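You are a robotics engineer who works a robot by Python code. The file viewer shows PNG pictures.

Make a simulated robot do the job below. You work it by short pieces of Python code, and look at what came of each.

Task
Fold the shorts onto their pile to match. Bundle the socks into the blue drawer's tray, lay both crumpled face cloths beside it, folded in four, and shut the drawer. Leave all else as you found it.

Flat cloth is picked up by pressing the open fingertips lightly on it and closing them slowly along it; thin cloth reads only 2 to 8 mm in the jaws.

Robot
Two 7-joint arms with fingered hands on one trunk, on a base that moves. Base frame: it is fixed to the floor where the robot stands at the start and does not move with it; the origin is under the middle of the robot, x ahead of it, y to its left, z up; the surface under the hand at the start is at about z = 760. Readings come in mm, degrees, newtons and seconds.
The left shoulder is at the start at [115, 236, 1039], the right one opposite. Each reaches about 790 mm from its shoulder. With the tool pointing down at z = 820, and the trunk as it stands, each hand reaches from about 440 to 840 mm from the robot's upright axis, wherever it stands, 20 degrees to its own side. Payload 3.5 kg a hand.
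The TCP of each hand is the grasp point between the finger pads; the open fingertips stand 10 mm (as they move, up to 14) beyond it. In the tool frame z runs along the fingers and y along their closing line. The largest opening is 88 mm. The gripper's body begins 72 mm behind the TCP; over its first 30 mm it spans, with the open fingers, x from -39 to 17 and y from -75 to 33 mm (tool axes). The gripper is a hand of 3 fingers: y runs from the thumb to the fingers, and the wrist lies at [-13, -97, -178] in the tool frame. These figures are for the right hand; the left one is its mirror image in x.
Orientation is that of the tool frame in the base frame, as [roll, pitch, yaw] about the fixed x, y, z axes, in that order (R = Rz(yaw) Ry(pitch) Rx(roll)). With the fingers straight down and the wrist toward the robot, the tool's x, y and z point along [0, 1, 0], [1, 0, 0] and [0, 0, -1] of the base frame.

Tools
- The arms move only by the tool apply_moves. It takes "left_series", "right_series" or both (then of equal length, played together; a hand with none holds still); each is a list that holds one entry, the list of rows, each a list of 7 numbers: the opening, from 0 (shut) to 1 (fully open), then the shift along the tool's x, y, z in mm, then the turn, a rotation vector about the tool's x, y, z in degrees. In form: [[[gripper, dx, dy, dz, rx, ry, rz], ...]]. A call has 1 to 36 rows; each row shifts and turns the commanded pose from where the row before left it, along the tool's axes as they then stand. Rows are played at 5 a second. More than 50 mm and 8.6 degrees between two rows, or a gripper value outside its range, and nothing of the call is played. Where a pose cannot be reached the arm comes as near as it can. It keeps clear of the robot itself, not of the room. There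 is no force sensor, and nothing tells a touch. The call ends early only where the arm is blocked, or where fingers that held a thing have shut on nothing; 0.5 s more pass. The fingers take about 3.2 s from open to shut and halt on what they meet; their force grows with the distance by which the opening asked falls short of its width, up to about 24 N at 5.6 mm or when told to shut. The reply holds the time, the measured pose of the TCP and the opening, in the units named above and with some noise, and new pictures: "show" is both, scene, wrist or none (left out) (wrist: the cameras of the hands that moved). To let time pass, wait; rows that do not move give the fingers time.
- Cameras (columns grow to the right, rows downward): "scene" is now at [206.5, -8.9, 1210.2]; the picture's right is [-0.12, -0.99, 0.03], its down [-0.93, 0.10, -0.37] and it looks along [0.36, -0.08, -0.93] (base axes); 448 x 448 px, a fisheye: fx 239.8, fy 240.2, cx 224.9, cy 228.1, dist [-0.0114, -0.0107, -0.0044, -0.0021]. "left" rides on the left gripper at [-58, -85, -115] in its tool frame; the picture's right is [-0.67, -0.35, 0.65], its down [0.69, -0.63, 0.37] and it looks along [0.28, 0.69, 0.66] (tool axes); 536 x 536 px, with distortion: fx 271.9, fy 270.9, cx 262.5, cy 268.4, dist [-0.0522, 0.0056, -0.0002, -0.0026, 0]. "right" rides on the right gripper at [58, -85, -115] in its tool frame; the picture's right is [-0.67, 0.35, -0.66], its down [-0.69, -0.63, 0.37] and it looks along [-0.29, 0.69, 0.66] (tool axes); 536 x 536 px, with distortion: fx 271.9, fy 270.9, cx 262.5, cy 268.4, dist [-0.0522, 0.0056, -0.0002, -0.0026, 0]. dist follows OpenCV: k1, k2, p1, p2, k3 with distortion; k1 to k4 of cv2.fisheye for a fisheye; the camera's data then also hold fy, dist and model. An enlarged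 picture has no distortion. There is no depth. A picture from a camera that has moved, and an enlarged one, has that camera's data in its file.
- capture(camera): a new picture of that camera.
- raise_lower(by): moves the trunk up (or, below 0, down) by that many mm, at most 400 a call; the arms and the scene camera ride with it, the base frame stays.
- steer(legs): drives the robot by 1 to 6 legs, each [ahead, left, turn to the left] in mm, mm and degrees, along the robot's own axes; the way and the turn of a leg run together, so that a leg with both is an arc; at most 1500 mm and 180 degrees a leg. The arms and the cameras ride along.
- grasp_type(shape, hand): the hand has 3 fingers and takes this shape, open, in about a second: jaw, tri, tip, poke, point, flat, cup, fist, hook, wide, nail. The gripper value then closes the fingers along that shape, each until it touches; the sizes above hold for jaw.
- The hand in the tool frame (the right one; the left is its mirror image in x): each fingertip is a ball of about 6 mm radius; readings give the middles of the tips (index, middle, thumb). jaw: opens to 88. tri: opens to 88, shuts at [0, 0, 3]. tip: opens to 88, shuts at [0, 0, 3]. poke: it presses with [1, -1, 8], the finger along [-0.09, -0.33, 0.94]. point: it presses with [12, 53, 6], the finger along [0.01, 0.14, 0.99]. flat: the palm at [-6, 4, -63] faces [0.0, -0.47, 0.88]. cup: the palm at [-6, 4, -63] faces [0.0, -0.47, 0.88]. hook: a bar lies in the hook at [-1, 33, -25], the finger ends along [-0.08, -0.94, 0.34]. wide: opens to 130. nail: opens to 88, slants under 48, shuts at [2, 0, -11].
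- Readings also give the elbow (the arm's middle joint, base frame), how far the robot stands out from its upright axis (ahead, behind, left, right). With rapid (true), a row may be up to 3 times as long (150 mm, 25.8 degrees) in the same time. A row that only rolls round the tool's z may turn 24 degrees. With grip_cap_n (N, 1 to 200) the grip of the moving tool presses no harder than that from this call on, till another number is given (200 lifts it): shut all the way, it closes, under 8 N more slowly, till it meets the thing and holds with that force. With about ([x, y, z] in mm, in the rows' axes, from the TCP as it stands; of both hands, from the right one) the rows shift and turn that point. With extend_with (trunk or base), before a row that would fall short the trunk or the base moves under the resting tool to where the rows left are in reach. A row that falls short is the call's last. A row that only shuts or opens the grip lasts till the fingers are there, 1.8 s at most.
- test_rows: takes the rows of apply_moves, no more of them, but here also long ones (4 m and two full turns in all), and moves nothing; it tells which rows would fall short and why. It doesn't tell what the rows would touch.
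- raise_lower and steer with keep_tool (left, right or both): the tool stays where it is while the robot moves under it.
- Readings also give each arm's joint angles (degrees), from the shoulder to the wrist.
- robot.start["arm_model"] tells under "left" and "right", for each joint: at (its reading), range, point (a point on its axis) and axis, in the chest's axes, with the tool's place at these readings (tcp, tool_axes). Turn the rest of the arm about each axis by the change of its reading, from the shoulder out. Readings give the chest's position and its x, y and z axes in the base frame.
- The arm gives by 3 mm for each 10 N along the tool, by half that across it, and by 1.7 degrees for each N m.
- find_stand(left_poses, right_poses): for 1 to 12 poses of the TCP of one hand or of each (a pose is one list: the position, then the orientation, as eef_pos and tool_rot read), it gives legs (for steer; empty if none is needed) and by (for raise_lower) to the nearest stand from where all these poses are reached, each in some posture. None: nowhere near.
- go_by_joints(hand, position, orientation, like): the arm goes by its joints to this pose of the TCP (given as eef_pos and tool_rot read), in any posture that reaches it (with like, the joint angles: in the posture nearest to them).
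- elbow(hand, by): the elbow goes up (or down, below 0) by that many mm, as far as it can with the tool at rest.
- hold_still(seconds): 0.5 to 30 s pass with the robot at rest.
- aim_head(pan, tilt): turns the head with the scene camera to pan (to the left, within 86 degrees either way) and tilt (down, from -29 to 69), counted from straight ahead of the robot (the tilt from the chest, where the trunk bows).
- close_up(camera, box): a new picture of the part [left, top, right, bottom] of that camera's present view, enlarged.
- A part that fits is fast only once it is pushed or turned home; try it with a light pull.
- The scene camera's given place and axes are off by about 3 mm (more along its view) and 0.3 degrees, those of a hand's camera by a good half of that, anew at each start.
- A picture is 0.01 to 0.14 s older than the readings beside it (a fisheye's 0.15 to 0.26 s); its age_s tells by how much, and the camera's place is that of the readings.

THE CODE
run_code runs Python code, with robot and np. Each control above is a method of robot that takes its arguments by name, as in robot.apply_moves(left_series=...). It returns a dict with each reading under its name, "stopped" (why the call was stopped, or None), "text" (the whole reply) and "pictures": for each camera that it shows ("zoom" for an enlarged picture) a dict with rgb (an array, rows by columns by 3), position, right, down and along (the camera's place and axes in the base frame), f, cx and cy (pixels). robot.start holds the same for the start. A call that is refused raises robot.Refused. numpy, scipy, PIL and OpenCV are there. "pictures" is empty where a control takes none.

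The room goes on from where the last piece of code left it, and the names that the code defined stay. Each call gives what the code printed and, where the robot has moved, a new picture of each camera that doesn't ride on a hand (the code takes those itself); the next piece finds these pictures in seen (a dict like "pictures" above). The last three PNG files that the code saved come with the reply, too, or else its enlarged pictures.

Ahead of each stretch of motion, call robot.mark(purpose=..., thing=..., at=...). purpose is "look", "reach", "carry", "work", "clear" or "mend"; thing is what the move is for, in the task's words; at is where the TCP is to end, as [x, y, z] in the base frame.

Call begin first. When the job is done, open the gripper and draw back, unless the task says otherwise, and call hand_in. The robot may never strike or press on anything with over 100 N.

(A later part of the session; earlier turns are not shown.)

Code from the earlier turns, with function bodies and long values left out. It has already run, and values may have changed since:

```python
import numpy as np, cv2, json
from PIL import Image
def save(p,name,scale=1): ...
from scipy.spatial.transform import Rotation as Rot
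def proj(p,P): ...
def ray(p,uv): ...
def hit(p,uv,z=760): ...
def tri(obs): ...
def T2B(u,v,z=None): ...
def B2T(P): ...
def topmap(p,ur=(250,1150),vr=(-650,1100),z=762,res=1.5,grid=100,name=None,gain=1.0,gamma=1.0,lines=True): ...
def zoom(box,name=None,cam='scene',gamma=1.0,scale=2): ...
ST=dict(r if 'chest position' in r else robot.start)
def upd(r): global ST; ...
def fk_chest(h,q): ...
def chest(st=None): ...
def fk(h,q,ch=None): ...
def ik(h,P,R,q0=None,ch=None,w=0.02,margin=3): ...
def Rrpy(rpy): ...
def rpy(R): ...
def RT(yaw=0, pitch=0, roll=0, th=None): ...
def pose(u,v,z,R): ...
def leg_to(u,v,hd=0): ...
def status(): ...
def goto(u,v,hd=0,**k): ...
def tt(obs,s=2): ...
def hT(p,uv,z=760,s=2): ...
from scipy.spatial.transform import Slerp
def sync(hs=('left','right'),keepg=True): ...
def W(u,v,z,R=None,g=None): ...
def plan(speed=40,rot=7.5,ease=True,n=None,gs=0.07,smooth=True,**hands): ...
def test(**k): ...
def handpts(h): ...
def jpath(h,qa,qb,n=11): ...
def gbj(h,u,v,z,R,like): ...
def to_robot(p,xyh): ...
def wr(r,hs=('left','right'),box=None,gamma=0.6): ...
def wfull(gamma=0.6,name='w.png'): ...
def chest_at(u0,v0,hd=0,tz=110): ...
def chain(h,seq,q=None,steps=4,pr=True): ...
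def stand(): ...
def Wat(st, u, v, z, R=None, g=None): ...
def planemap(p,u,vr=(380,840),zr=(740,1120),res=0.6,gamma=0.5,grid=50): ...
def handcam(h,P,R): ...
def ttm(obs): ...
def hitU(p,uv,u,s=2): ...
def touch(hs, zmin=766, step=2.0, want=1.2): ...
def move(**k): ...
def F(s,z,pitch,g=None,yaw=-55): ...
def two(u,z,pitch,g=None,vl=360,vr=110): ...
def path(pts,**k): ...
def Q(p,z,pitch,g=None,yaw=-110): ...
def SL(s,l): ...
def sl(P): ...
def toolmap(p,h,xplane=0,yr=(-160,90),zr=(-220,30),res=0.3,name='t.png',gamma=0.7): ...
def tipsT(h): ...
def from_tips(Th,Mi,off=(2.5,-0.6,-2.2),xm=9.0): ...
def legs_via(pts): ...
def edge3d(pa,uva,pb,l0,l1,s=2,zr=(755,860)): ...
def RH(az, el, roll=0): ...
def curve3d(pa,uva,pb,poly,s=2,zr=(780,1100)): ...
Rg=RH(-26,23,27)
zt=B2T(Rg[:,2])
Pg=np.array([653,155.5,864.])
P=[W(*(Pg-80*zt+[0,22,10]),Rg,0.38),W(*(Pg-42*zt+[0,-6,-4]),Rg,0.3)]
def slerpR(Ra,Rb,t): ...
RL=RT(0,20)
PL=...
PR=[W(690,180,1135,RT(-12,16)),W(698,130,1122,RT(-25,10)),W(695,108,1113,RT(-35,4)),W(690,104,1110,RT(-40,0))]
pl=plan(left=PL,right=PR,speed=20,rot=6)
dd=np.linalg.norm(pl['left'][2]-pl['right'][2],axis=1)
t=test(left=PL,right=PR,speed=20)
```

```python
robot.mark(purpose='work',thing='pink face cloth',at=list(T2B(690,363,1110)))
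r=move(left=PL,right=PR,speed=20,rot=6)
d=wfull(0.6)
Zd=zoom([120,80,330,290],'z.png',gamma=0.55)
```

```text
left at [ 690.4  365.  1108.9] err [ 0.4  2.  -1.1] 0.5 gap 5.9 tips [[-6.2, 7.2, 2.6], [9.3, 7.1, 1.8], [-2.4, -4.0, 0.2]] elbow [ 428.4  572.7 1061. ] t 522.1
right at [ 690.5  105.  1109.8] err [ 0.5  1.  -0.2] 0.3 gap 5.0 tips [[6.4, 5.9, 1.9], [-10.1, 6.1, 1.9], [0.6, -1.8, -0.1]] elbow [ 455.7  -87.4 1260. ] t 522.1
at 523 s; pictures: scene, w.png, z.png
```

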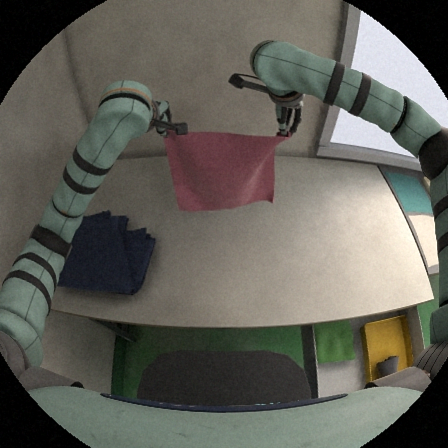

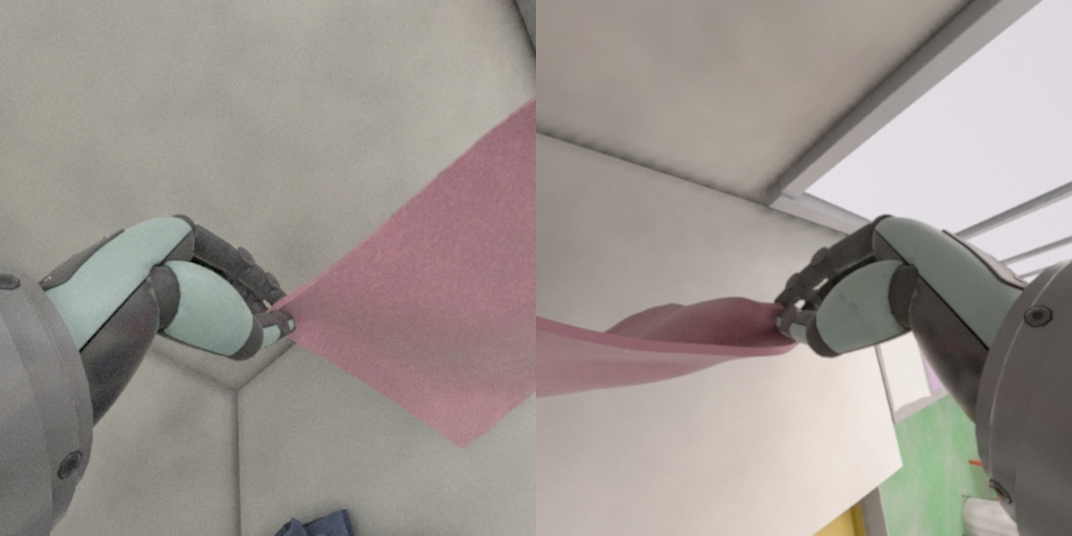

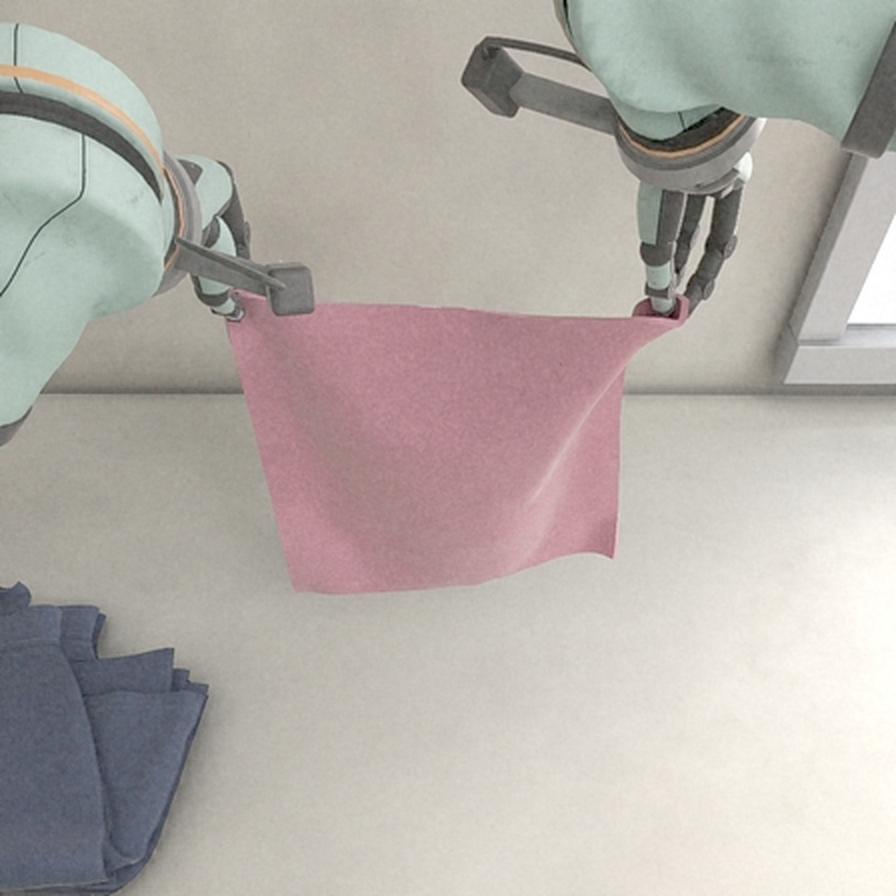

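```python
Zd1=zoom([255,115,310,170],'z.png',gamma=0.55)
Zr=zoom([60,230,300,470],'z2.png',cam='right',gamma=0.55)
Zd=zoom([150,110,300,260],'z3.png',gamma=0.55)
d=wfull(0.6,'w0.png')
Image.open('z3.png').save('z3.png'); Image.open('z2.png').save('z2.png'); Image.open('z.png').save('z.png')
```

```text
at 525 s; pictures: z3.png, z2.png, z.png
```

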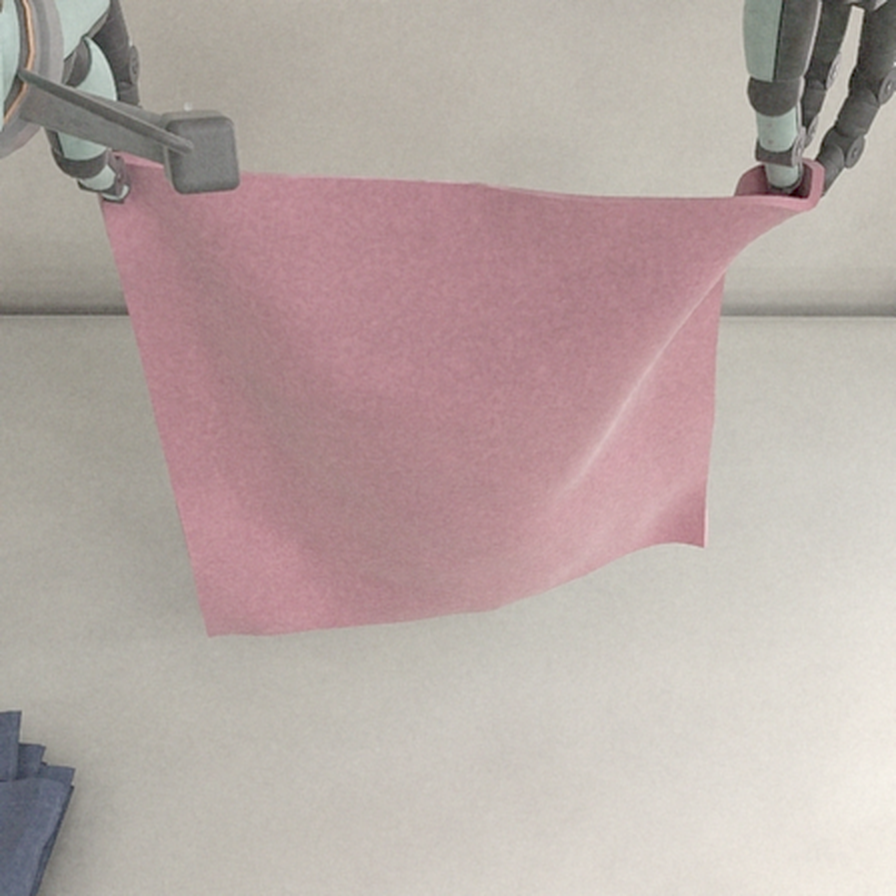

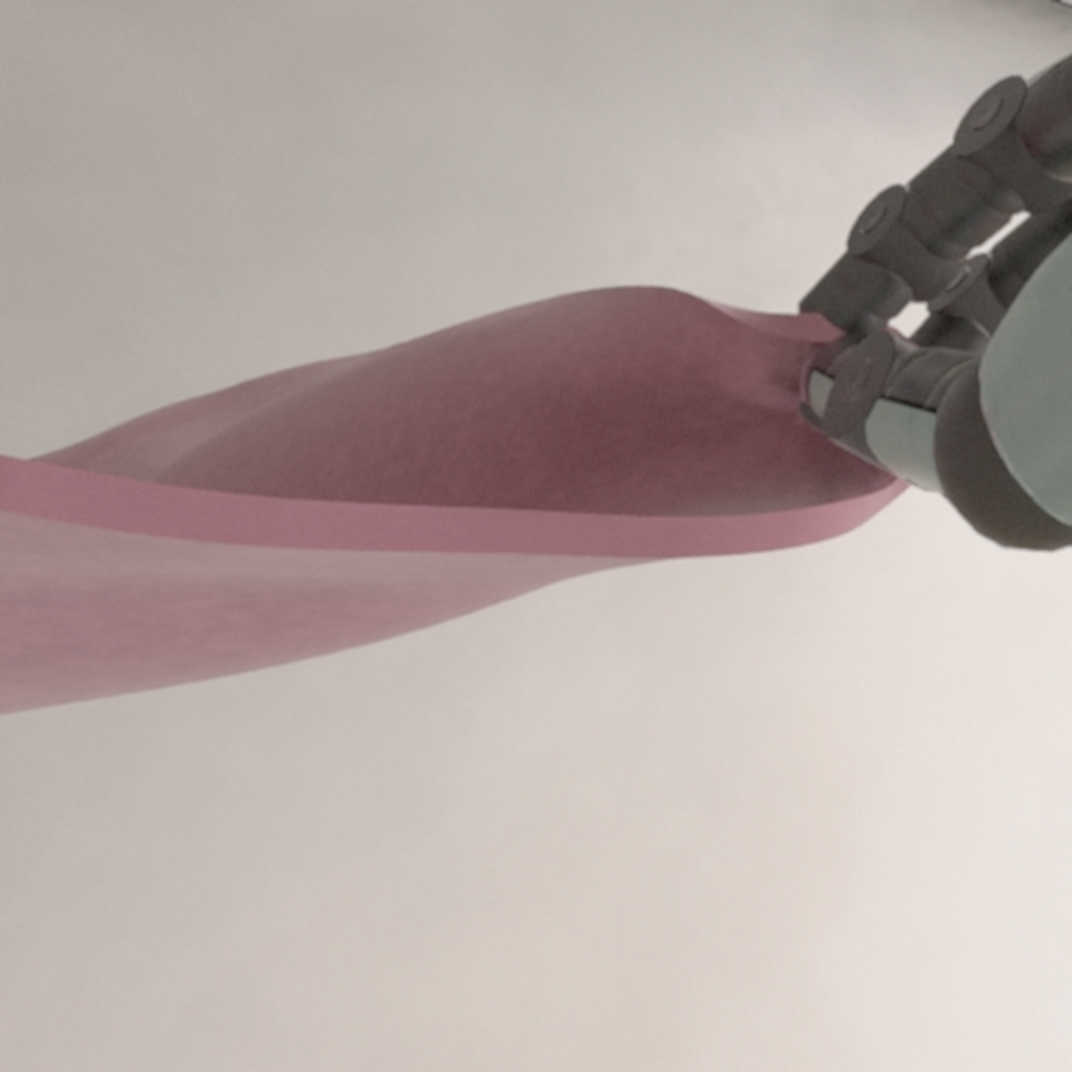

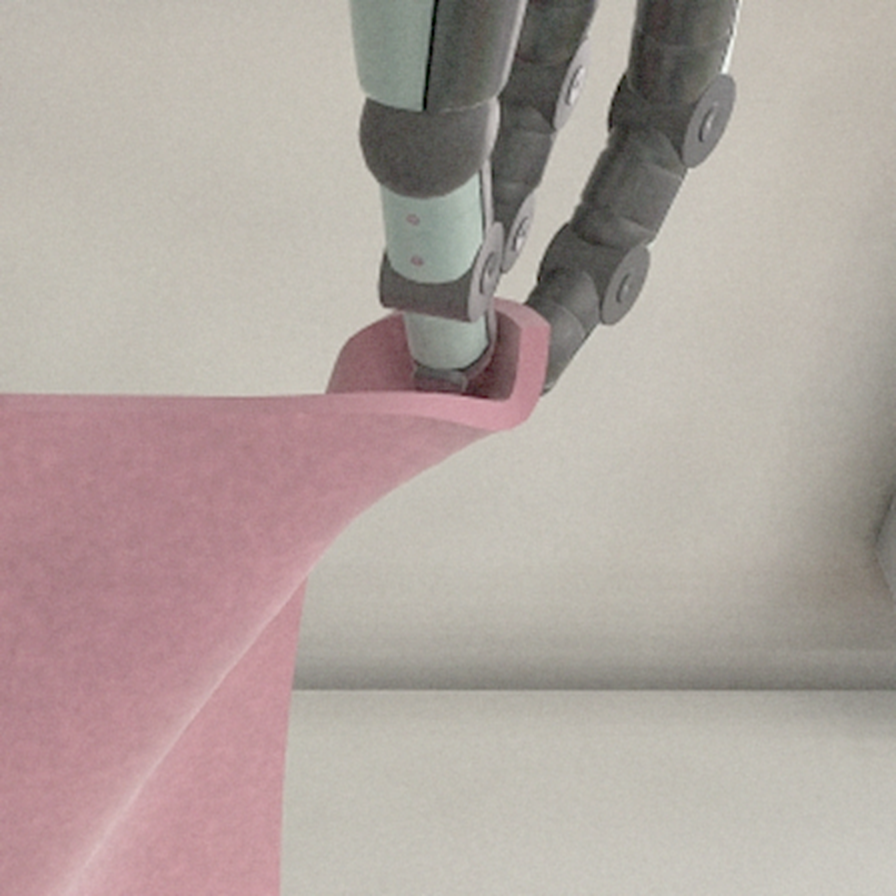

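```python
def two2(u,z,pl_,pr_,yr=-40,g=None,vl=364,vr=104,du=0,dz=0): return W(u,vl,z,RT(0,pl_),g),W(u+du,vr,z+dz,RT(yr,pr_),g)
def path2(pts):
    w=[two2(*p) for p in pts]; return dict(left=[a for a,b in w],right=[b for a,b in w])
F0=path2([(770,1090,22,4)])
F1=path2([(760,1052,22,4),(725,1022,22,4),(655,1008,20,4),(590,955,12,0),(530,885,0,-6)])
F2=path2([(552,880,-12,-10),(600,868,-24,-14)])
F3=path2([(660,835,-36,-18),(705,800,-42,-20)])
t=test(left=F0['left']+F1['left']+F2['left']+F3['left'],right=F0['right']+F1['right']+F2['right']+F3['right'],speed=30); print(t['text'][:300])
```

```text
24 rows: left hand would fall short: row 23, 24 (row 23: the arm is stretched; short by 11.0 mm and 1.0 degrees; the last pose is in reach with the trunk moved by -150.0 mm; with extend_with the robot looks for a place from which the rows are in reach)
left fingertips at the last pose, as now bent (base frame): [[514.0, 606.0, 792.0], [509.0, 620.0, 793.0], [506.0, 606.0, 801.0]]
right fingertips at the last pose, as now bent (base frame): [[617.0, 374.0, 796.0], [612.0, 358.0, 796.0], [609.0, 371.0, 801.0]]
left hand would fall short: row 23, 24 (row 23: the arm is stretched; short by 11.0 mm and 1.0 degrees; the last pose is in reach with the trunk moved by -150.0 mm; with extend_with the robot looks for a place from which the rows are in reach)
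left fingertips at the last pose, as now bent (base fram
at 525 s; pictures: scene
```

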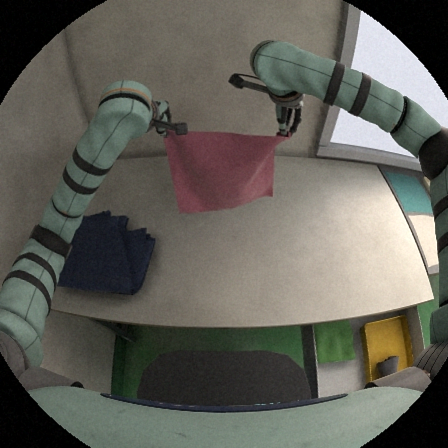

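```python
F0=path2([(742,1110,22,4)])
r=move(**F0,speed=14,rot=5)
r=upd(robot.raise_lower(by=-45)); sync(('left','right')); status()
F1=path2([(735,1045,22,4),(700,1020,22,4),(632,1008,20,4),(567,955,12,0),(512,888,0,-6)])
F2=path2([(532,882,-12,-10),(580,868,-24,-14)])
F3=path2([(640,835,-32,-18),(690,800,-38,-20)])
t=test(left=F1['left']+F2['left']+F3['left'],right=F1['right']+F2['right']+F3['right'],speed=30); print(t['text'][:200])
if 'every row' in t['text']:
    r=move(**F1,speed=20,rot=5)
    d=wfull(0.6)
    Zd=zoom([130,130,330,330],'z.png',gamma=0.55)
```

```text
left at [ 742.1  366.2 1109.2] err [ 0.1  2.2 -0.8] 0.2 gap 5.9 tips [[-6.2, 7.2, 2.6], [9.3, 7.1, 1.8], [-2.4, -4.0, 0.2]] elbow [ 437.8  566.6 1077. ] t 526.4
right at [ 742.7  105.4 1110. ] err [0.7 1.4 0. ] 0.1 gap 5.0 tips [[6.4, 5.9, 1.9], [-10.1, 6.1, 1.9], [0.6, -1.8, -0.1]] elbow [ 466.1  -54.9 1246. ] t 526.4
t 527.6 stop None base uv [110.8 236.1] hd -0.1 chest z 1135.8 [-213.0, 241.0]
  left [ 741.   365.9 1065.6] [158.1, 0.0, 112.7] gap 5.9 q [60.7, 14.4, -7.9, 102.9, 41.1, -115.9, 62.3]
  right [ 740.9  104.6 1066.9] [175.9, 0.0, 72.8] gap 5.0 q [106.6, 41.9, -77.7, 78.5, 103.7, -120.8, 136.9]
20 rows: right hand would fall short: row 11 (row 11: joint 3, 7 at its end (1 is at the shoulder); short by 10.0 mm and 1.0 degrees; another posture of the arm reaches the last pose; with extend_with the robot looks for a place from which the rows are in reach)
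left fingertips at the last pose, as now bent (base frame): [[503.0, 599.0, 792.0], [497.0, 613.0, 793.0], [494.0, 599.0, 801.0]]
right fingertips at the last pose, as now bent (base frame): [[603.0, 368.0, 794.0], [599.0, 353.0, 794.0], [595.0, 365.0, 799.0]]
right hand would fall short: row 11 (row 11: joint 3, 7 at its end (1 is at the shoulder); short by 10.0 mm and 1.0 degrees; another posture of the arm reaches the last pose; with extend_with the robo
at 528 s; pictures: scene
```

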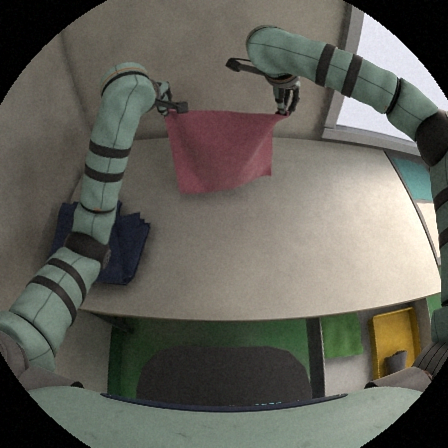

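```python
F1=path2([(735,1045,22,4,-40),(700,1020,22,4,-38),(635,1008,18,2,-34),(572,955,8,-4,-28),(520,888,-4,-10,-24)])
F2=path2([(540,882,-14,-14,-28),(588,868,-24,-16,-36)])
F3=path2([(645,835,-32,-18,-44),(692,800,-38,-20,-50)])
t=test(left=F1['left']+F2['left']+F3['left'],right=F1['right']+F2['right']+F3['right'],speed=30); print(t['text'][:200])
stn=(110.8,236.1,0,90)
chain('left',[(741,366,1066,RT(0,22),stn),(635,364,1008,RT(0,18),stn),(572,364,955,RT(0,8),stn),(520,364,888,RT(0,-4),stn),(588,364,868,RT(0,-24),stn),(692,364,800,RT(0,-38),stn)])
print(B2T(ST['left_elbow']))
```

```text
20 rows: every row is in reach
left fingertips at the last pose, as now bent (base frame): [[505.0, 600.0, 792.0], [499.0, 614.0, 793.0], [496.0, 600.0, 800.0]]
right fingertips at the last pose, as now bent (base frame): [[606.0, 368.0, 795.0], [598.0, 353.0, 795.0], [597.0, 366.0, 799.0]]
every row is in reach
left fingertips at the last pose, as now bent (base frame): [[505.0, 600.0, 792.0], [499.0, 614.0, 793.0], [496.0, 600.0, 800.0]]
right fingertips at the last pose, as now bent (
l (741, 366, 1066) (110.8, 236.1, 0, 90) e 0 [  61.   15.   -8.  102.   41. -114.   62.] elb [439. 494. 976.] wr [ 585.  379. 1195.]
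l (635, 364, 1008) (110.8, 236.1, 0, 90) e 0 [  44.    6.  -10.  125.   43. -133.   68.] elb [373. 472. 902.] wr [ 488.  377. 1147.]
l (572, 364, 955) (110.8, 236.1, 0, 90) e 0 [  34.   -3.  -10.  132.   46. -147.   70.] elb [319. 434. 869.] wr [ 451.  377. 1118.]
l (520, 364, 888) (110.8, 236.1, 0, 90) e 0 [  22.   -8.  -11.  133.   47. -152.   70.] elb [260. 418. 848.] wr [ 436.  377. 1072.]
l (588, 364, 868) (110.8, 236.1, 0, 90) e 0 [  44.  -19.   14.  104.   46. -161.   65.] elb [337. 357. 905.] wr [ 572.  377. 1070.]
l (692, 364, 800) (110.8, 236.1, 0, 90) e 0 [  66.    2.    9.   44.   44. -123.   54.] elb [443. 429. 987.] wr [ 725.  377. 1000.]
[439.5 493.2 974. ]
at 530 s; pictures: scene
```

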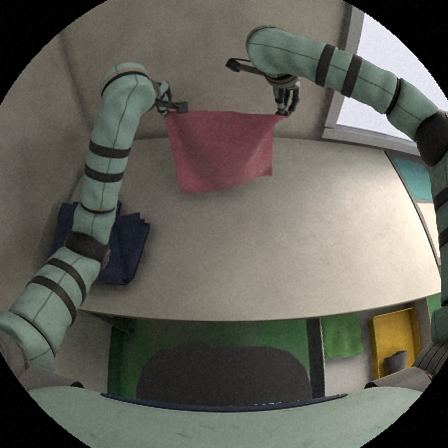

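```python
r=upd(robot.elbow(hand='left',by=130)); sync(('left',)); print(B2T(ST['left_elbow']),ST['left_joint angles'])
t=test(left=F1['left']+F2['left']+F3['left'],right=F1['right']+F2['right']+F3['right'],speed=30); print(t['text'][:200])
if 'every row' in t['text']:
    r=move(**F1,speed=20,rot=5)
    d=wfull(0.6)
    Zd=zoom([130,130,330,330],'z.png',gamma=0.55)
```

```text
[ 451.9  618.2 1102. ] [76.7, 48.3, -45.4, 104.1, 61.7, -99.0, 92.2]
20 rows: every row is in reach
left fingertips at the last pose, as now bent (base frame): [[502.0, 599.0, 793.0], [497.0, 613.0, 794.0], [493.0, 600.0, 802.0]]
right fingertips at the last pose, as now bent (base frame): [[606.0, 368.0, 795.0], [598.0, 353.0, 795.0], [597.0, 366.0, 799.0]]
every row is in reach
left fingertips at the last pose, as now bent (base frame): [[502.0, 599.0, 793.0], [497.0, 613.0, 794.0], [493.0, 600.0, 802.0]]
right fingertips at the last pose, as now bent (
left at [519.9 364.6 888.5] err [-0.1  0.6  0.5] 0.3 gap 5.6 tips [[-6.2, 7.2, 2.6], [9.3, 7.1, 1.8], [-2.4, -4.0, 0.2]] elbow [ 402.1  659.7 1032. ] t 535.4
right at [520.9 104.  886.5] err [ 0.9 -0.  -1.5] 0.5 gap 4.6 tips [[6.4, 5.9, 1.9], [-10.1, 6.1, 1.9], [0.6, -1.8, -0.1]] elbow [ 444.8 -159.9 1149. ] t 535.4
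at 536 s; pictures: scene, w.png, z.png
```

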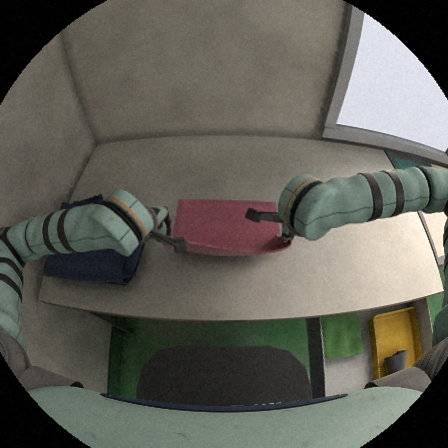

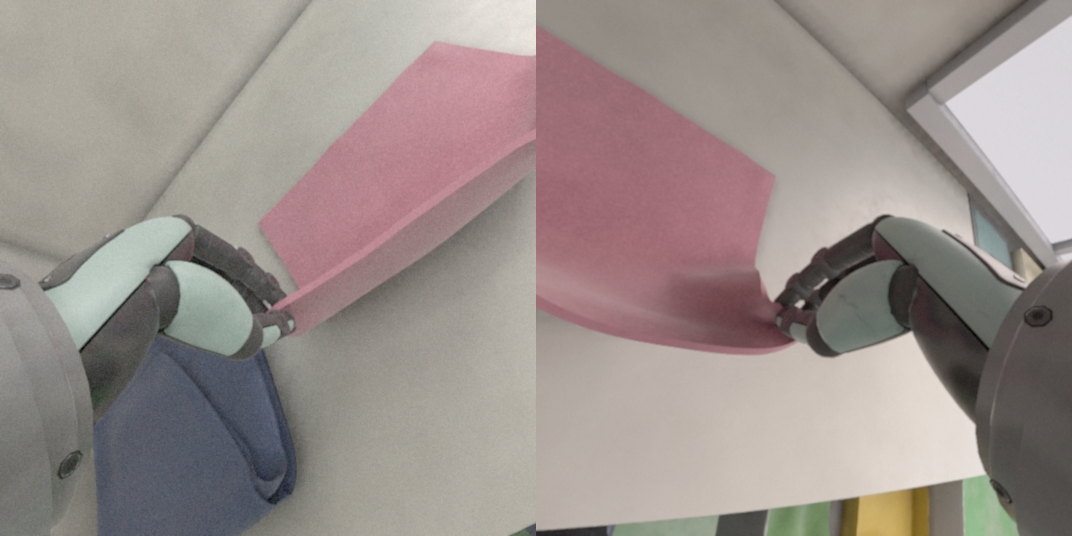

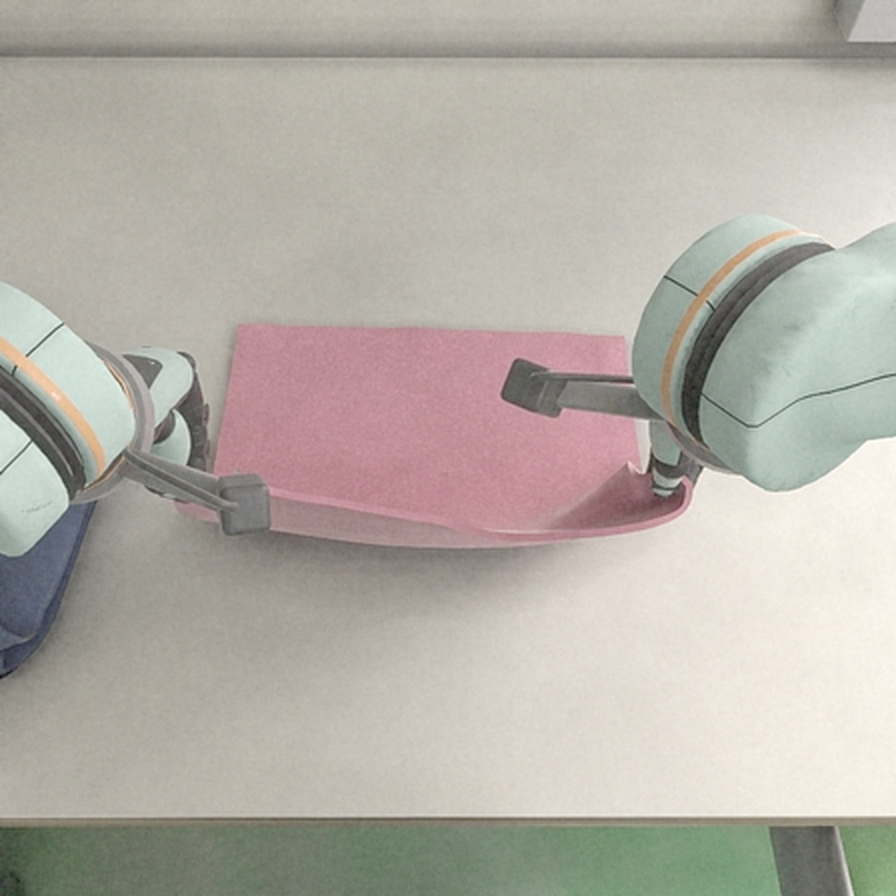

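```python
CL,e1=ttm([(Zd,(238,324),2),(d['left'],(260,224),1),]); CR,e2=ttm([(Zd,(626,335),2),(d['left'],(435,42),1),(d['right'],(775-536,176),1)])
print(CL,e1,CR,e2,np.linalg.norm(CL-CR))
print(hT(Zd,(238,324),764),hT(Zd,(626,335),764),hT(Zd,(214,470),764),hT(Zd,(640,460),764))
Zl=zoom([230,260,350,380],'z3.png',cam='left',gamma=0.55,scale=1.5)
Zr=zoom([170,240,300,370],'z2.png',cam='right',gamma=0.55,scale=1.5)
```

```text
[731.1 376.8 765.5] [3.3, 3.3] [722.1  79.2 764.5] [1.2, 0.5, 1.5] 297.71359313173525
[732.7 380.5 764. ] [721.4  79.9 764. ] [600.3 383.4 764. ] [608.2  83.6 764. ]
at 536 s; pictures: z3.png, z2.png
```

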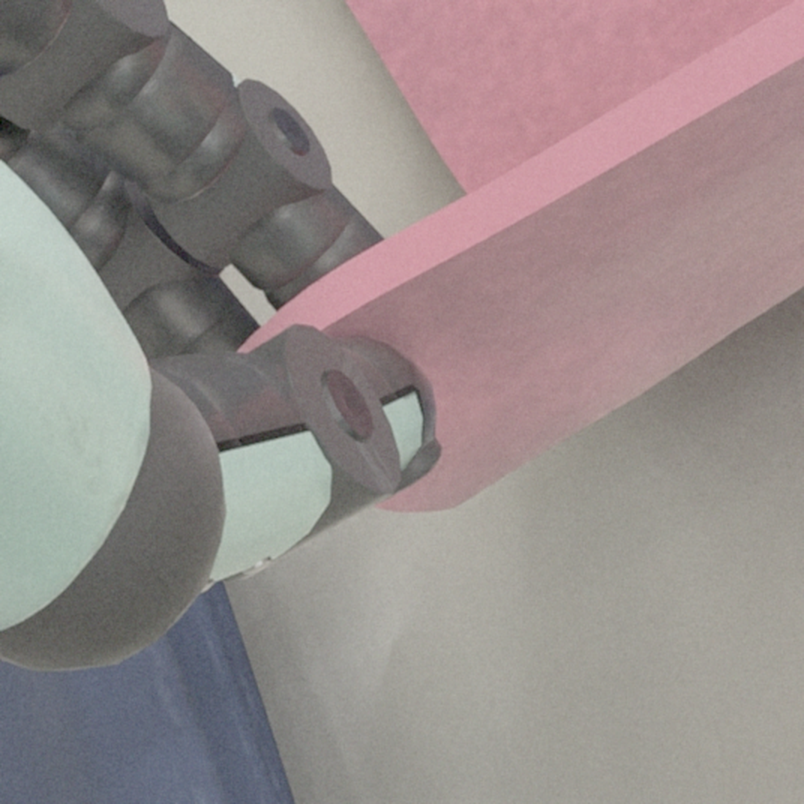

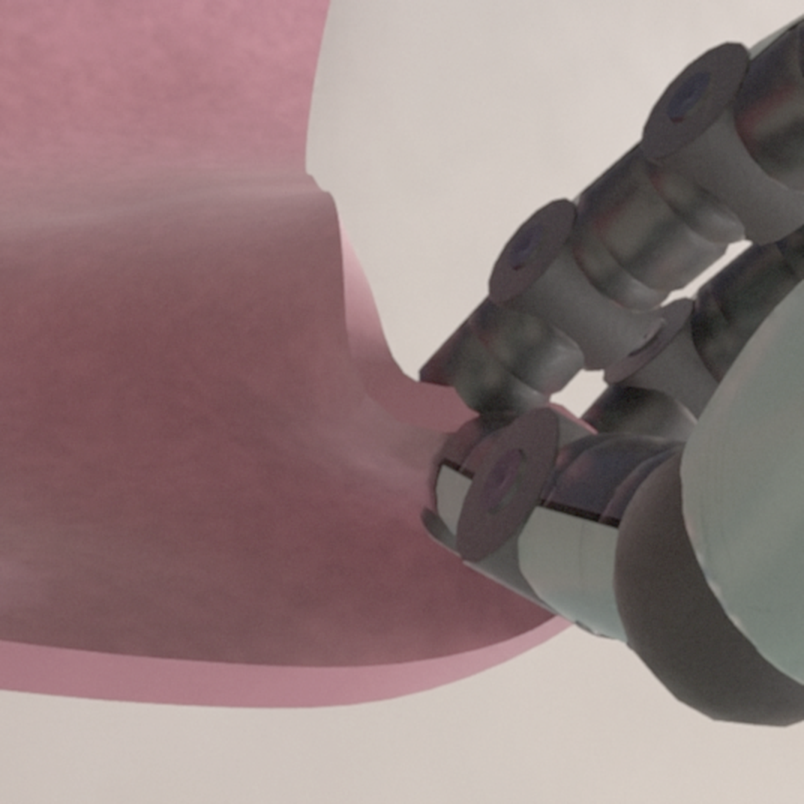

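```python
PL=[W(540,365,882,RT(0,-14)),W(590,365,868,RT(0,-24)),W(655,365,838,RT(0,-32)),W(708,365,803,RT(0,-36))]
PR=[W(538,104,882,RT(-28,-14)),W(584,103,868,RT(-36,-16)),W(644,102,838,RT(-44,-18)),W(692,101,805,RT(-50,-20))]
t=test(left=PL,right=PR,speed=20); print(t['text'][:100])
if 'every row' in t['text']:
    r=move(left=PL,right=PR,speed=17,rot=5)
    d=wfull(0.6)
    Zd=zoom([150,150,310,310],'z.png',gamma=0.55)
```

```text
13 rows: every row is in reach
left fingertips at the last pose, as now bent (base frame): [[517.0, 606.0, 796.0], [511.0, 620.0, 798.0], [508.0, 607.0, 805.0]]
right fingertips at the last pose, as now bent (base frame): [[607.0, 365.0, 799.0], [600.0, 351.0, 800.0], [599.0, 363.0, 804.0]]
every row is in reach
left fingertips at the last pose, as now bent (base frame): [[517.0, 606.0, 79
left at [707.3 365.  803.1] err [-0.7  0.   0.1] 0.2 gap 5.6 tips [[-6.2, 7.2, 2.6], [9.3, 7.1, 1.8], [-2.4, -4.0, 0.2]] elbow [ 471.2  501.6 1036. ] t 540.0
right at [693.1 100.2 803.4] err [ 1.1 -0.8 -1.6] 0.3 gap 4.6 tips [[6.4, 5.9, 1.9], [-10.1, 6.1, 1.9], [0.6, -1.8, -0.1]] elbow [ 471.   -87.3 1083. ] t 540.0
at 540 s; pictures: scene, w.png, z.png
```

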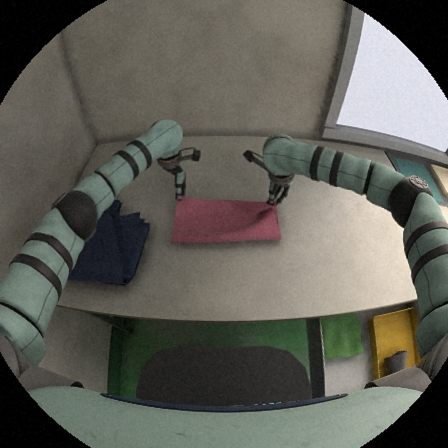

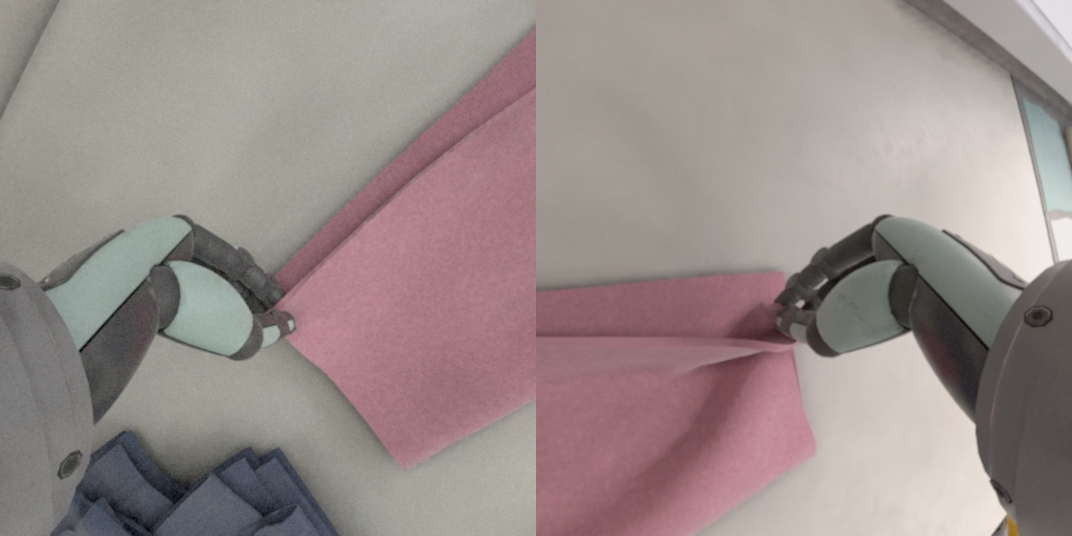

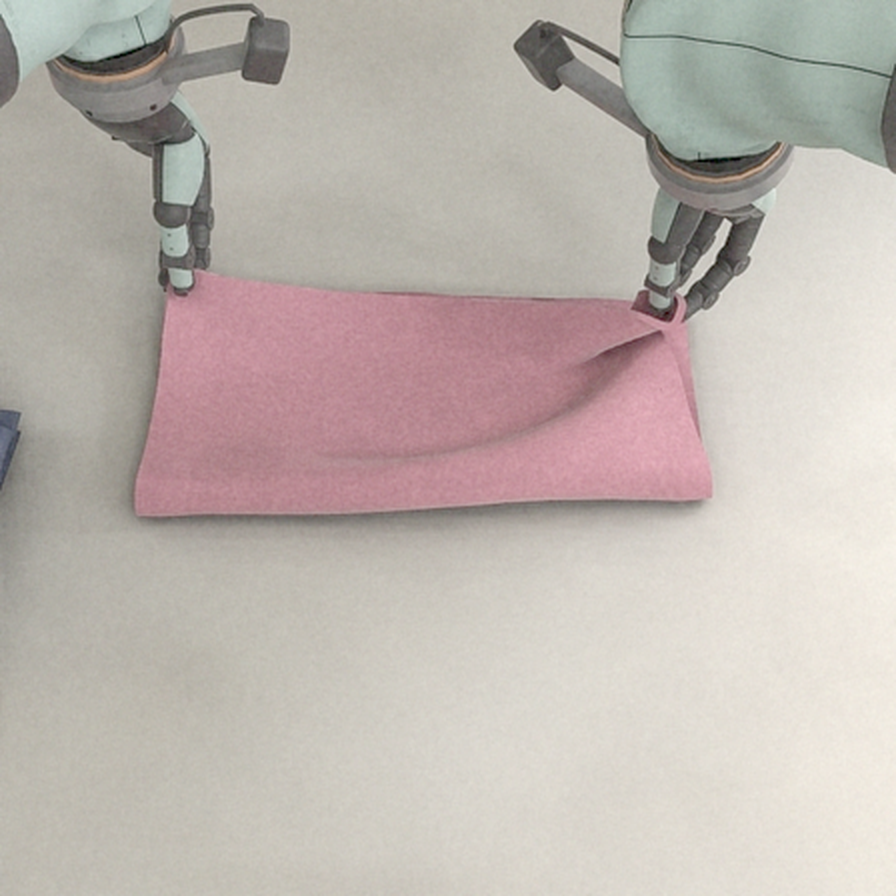

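```python
print('crease L',ttm([(Zd,(137,505),2),(d['left'],(405,467),1)]),'crease R',ttm([(Zd,(712,490),2),(d['right'],(815-536,450),1)]))
print([hT(Zd,uv,768).round(0) for uv in [(137,515),(300,514),(450,508),(600,501),(711,497)]])
print('low far R',hT(d['right'],(781-536,272),764,1).round(0),'far edge',[hT(d['left'],uv,764,1).round(0) for uv in [(280,272),(400,158),(500,60)]],hT(d['right'],(10,290),764,1).round(0))
Zr=zoom([150,240,300,390],'z2.png',cam='right',gamma=0.55,scale=1.5)
Zd1=zoom([250,190,295,235],'z.png',gamma=0.55)
```

```text
crease L (array([581.7, 382.2, 769.8]), [1.0, 1.0]) crease R (array([592.6,  79. , 769. ]), [3.6, 3.6])
[array([577., 383., 768.]), array([578., 298., 768.]), array([581., 220., 768.]), array([585., 142., 768.]), array([587.,  84., 768.])]
low far R [722.  77. 764.] far edge [array([731., 355., 764.]), array([728., 251., 764.]), array([728., 178., 764.])] [728. 210. 764.]
at 540 s; pictures: z2.png, z.png
```

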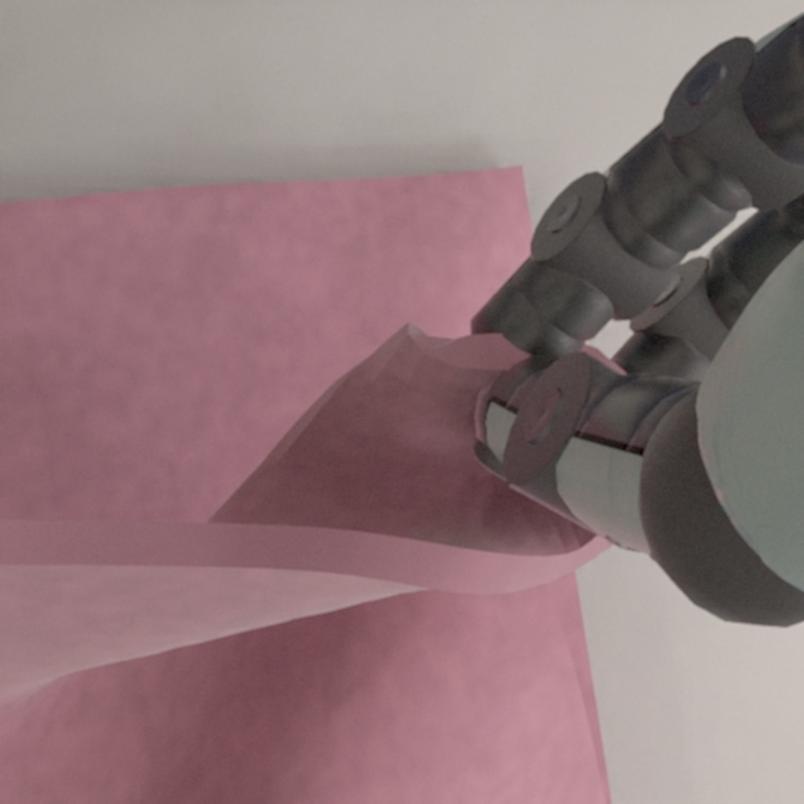

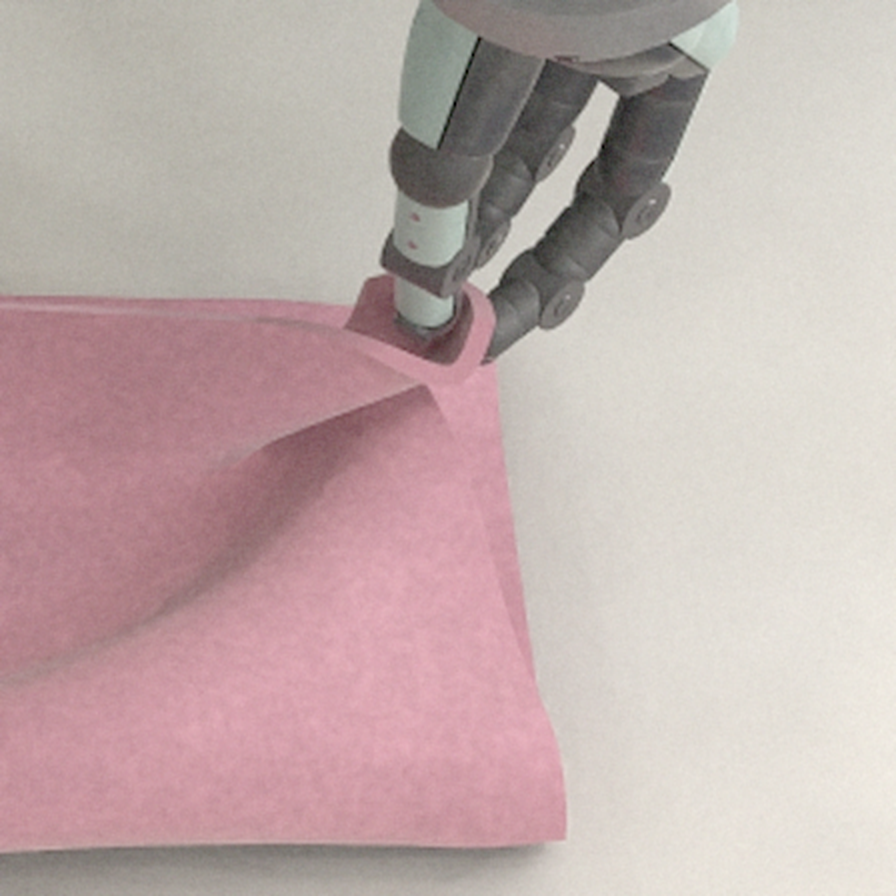

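```python
r=move(right=[W(662,108,838,RT(-48,-18)),W(622,114,862,RT(-44,-16))],left=[W(705,365,804,RT(0,-36)),W(702,364,808,RT(0,-36))],speed=14,rot=5)
Zd=zoom([150,150,310,310],'z0.png',gamma=0.55,scale=1.5)
print([hT(Zd,uv,768,1.5).round(0) for uv in [(533,373)]])
```

```text
right at [622.6 113.7 860.3] err [ 0.6 -0.3 -1.7] 0.2 gap 4.6 tips [[6.4, 5.9, 1.9], [-10.1, 6.1, 1.9], [0.1, -1.8, 0.4]] elbow [ 464.3 -121.3 1124. ] t 542.3
left at [701.6 363.4 808.2] err [-0.4 -0.6  0.2] 0.2 gap 5.6 tips [[-6.2, 7.2, 2.6], [9.3, 7.1, 1.8], [-2.4, -4.0, 0.2]] elbow [ 469.3  510.  1034. ] t 542.3
[array([587.,  84., 768.])]
at 542 s; pictures: scene, z0.png
```

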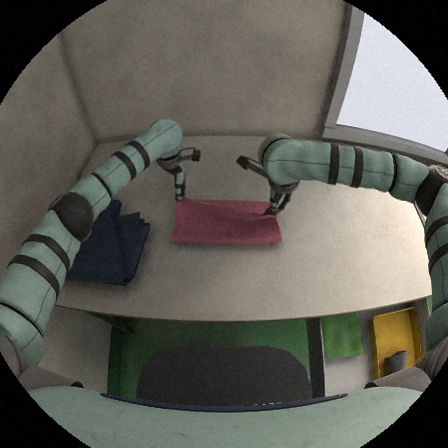

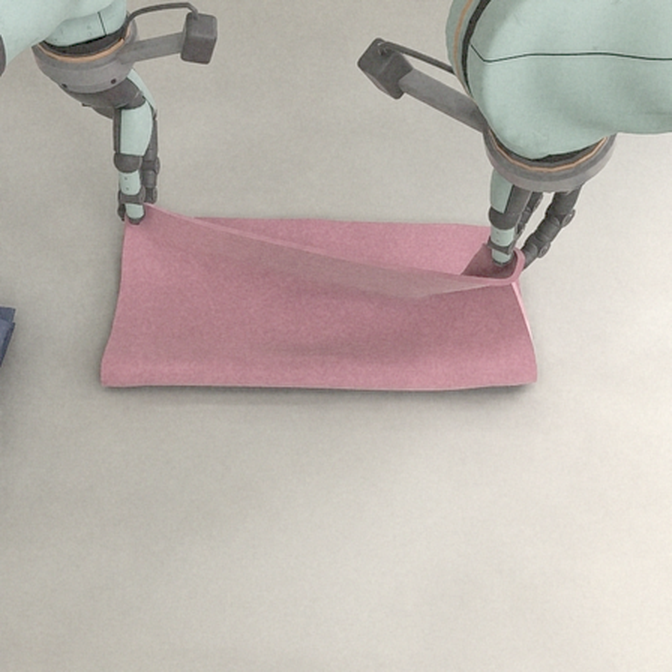

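```python
print([hT(Zd,uv,768,1.5).round(0) for uv in [(102,386),(220,386),(330,388),(440,388),(536,380)]])
print([hT(Zd,uv,764,1.5).round(0) for uv in [(200,217),(330,220),(480,226)]])
```

```text
[array([577., 383., 768.]), array([577., 302., 768.]), array([575., 226., 768.]), array([575., 150., 768.]), array([581.,  82., 768.])]
[array([731., 326., 764.]), array([728., 224., 764.]), array([722., 107., 764.])]
at 542 s; pictures: none, as the robot has not moved
```

```python
r=move(right=[W(603,117,868,RT(-42,-14)),W(634,111,836,RT(-48,-18)),W(661,107,800,RT(-52,-20))],left=[W(695,362,812,RT(0,-36)),W(708,364,800,RT(0,-38)),W(721,365.5,787,RT(0,-40))],speed=12,rot=5)
d=wfull(0.6)
Zd=zoom([150,150,310,310],'z.png',gamma=0.55)
```

```text
right at [659.8 107.2 801.7] err [-1.2  0.2  1.7] 0.5 gap 4.6 tips [[6.4, 5.9, 1.9], [-10.1, 6.1, 1.9], [0.1, -1.8, 0.4]] elbow [ 466.5 -100.6 1085. ] t 545.8
left at [717.7 365.2 790.8] err [-3.3 -0.3  3.8] 0.9 gap 5.6 tips [[-6.2, 7.2, 2.6], [9.3, 7.1, 1.8], [-2.4, -4.0, 0.2]] elbow [ 477.4  433.9 1062. ] t 545.8
SHORT [('left hand out of reach, approached as far as the arm can', 'row 11 (row 11: the arm is stretched; short by 5.0 mm and 1.0 degrees)')]
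at 546 s; pictures: scene, w.png, z.png
```

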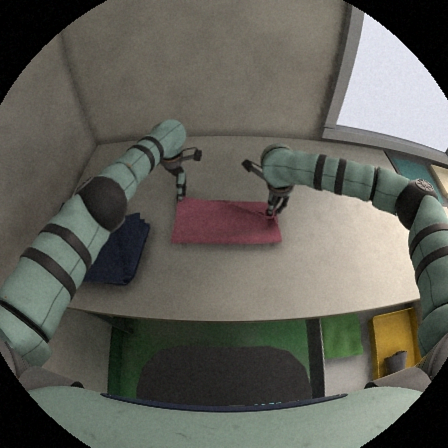

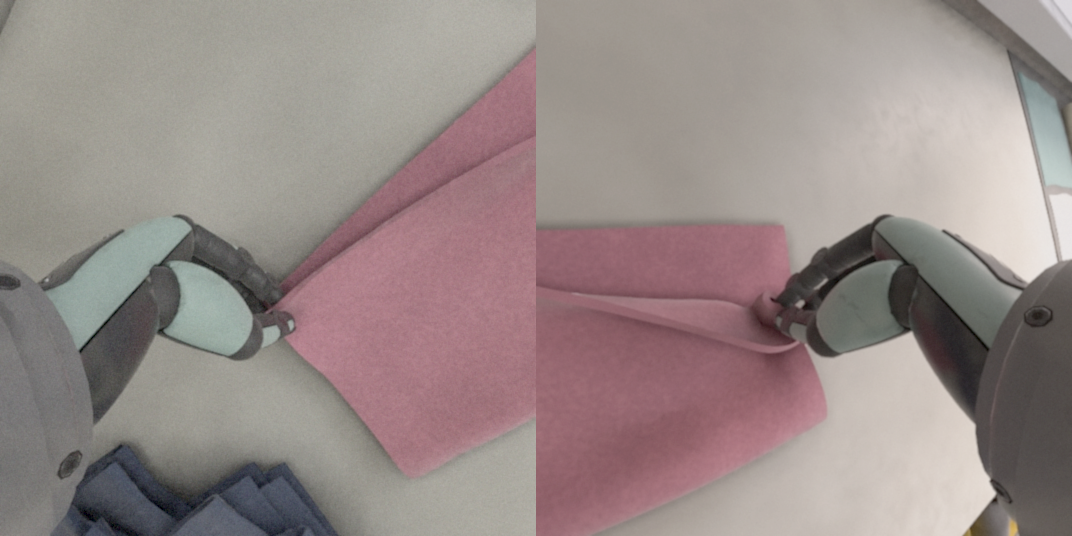

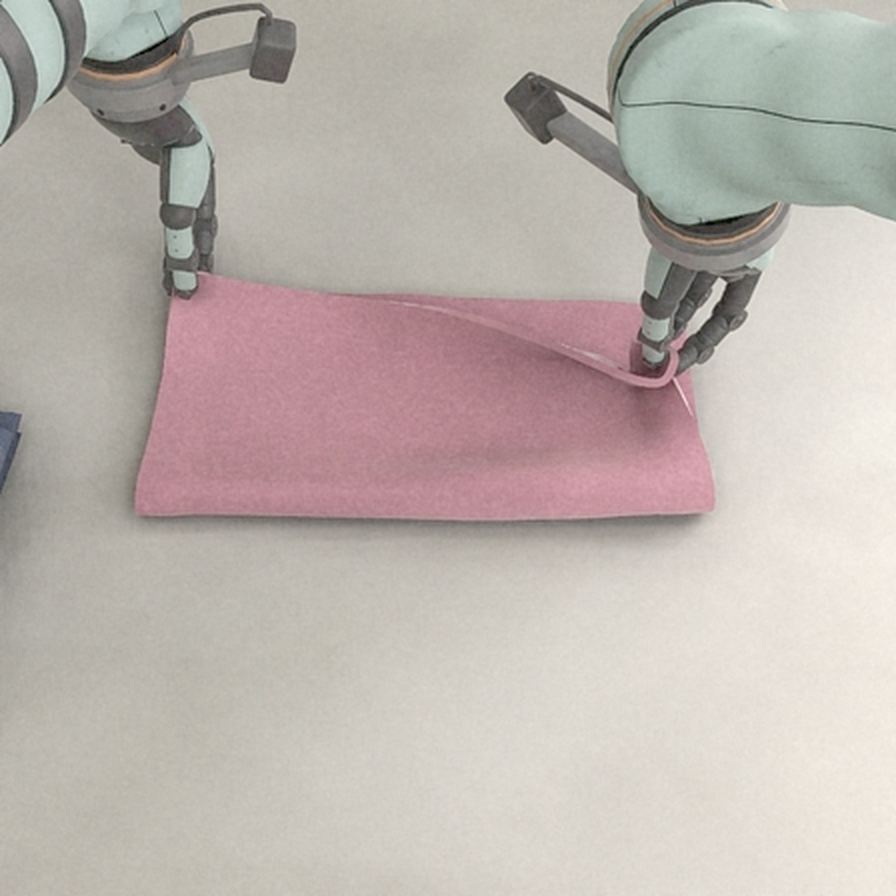

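```python
status()
print(tipsT('left')); print(tipsT('right'))
ps=wfull(1.0)
r=robot.capture(camera='scene'); p=r['pictures']['scene']
import inspect
```

```text
t 545.8 stop None base uv [110.8 236.1] hd -0.1 chest z 1136.5 [-213.0, 241.0]
  left [717.7 365.2 790.8] [-140.8, -0.5, 112.8] gap 5.6 q [81.5, 11.9, -46.6, 15.7, 88.9, -97.5, 46.7]
  right [659.8 107.2 801.7] [-159.9, 0.2, 61.3] gap 4.6 q [79.9, 40.6, -80.8, 83.7, 95.2, -98.0, 145.0]
[[721.6 359.1 784.2]
 [722.1 374.6 785. ]
 [714.5 362.8 793.2]]
[[667.8 107.3 797.9]
 [655.   96.9 797.9]
 [658.7 108.7 801.9]]
at 546 s; pictures: w.png
```

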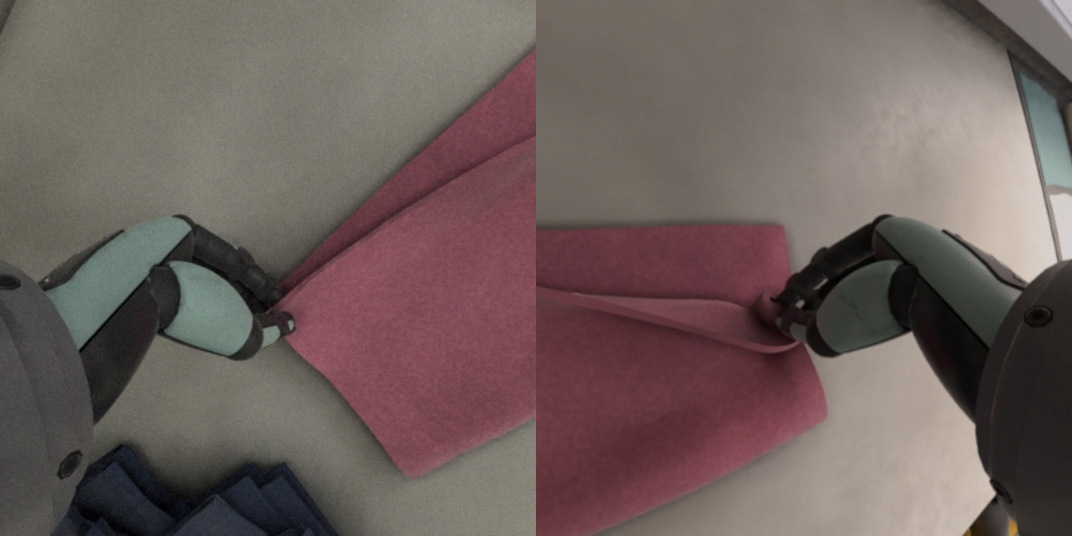

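```python
Z=zoom([130,200,340,410],'a.png',cam='right',gamma=0.8,scale=1.6)
r=robot.capture(camera='scene'); p=r['pictures']['scene']
uv=proj(p,np.array([T2B(800,450,762),T2B(520,0,762),T2B(800,0,762),T2B(520,450,762)])); print(uv)
b=[uv[:,0].min(),uv[:,1].min(),uv[:,0].max(),uv[:,1].max()]
cx,cy=(b[0]+b[2])/2,(b[1]+b[3])/2; h=max(b[2]-b[0],b[3]-b[1])/2
Z2=zoom([cx-h,cy-h,cx+h,cy+h],'b.png',scale=2)
im=topmap(Z2,(520,800),(0,450),z=765,res=0.5,grid=50,name='c.png')
```

```text
[[160.8 185.3]
 [312.5 262.2]
 [295.9 185.4]
 [145.8 262.8]]
at 546 s; pictures: a.png, b.png, c.png
```

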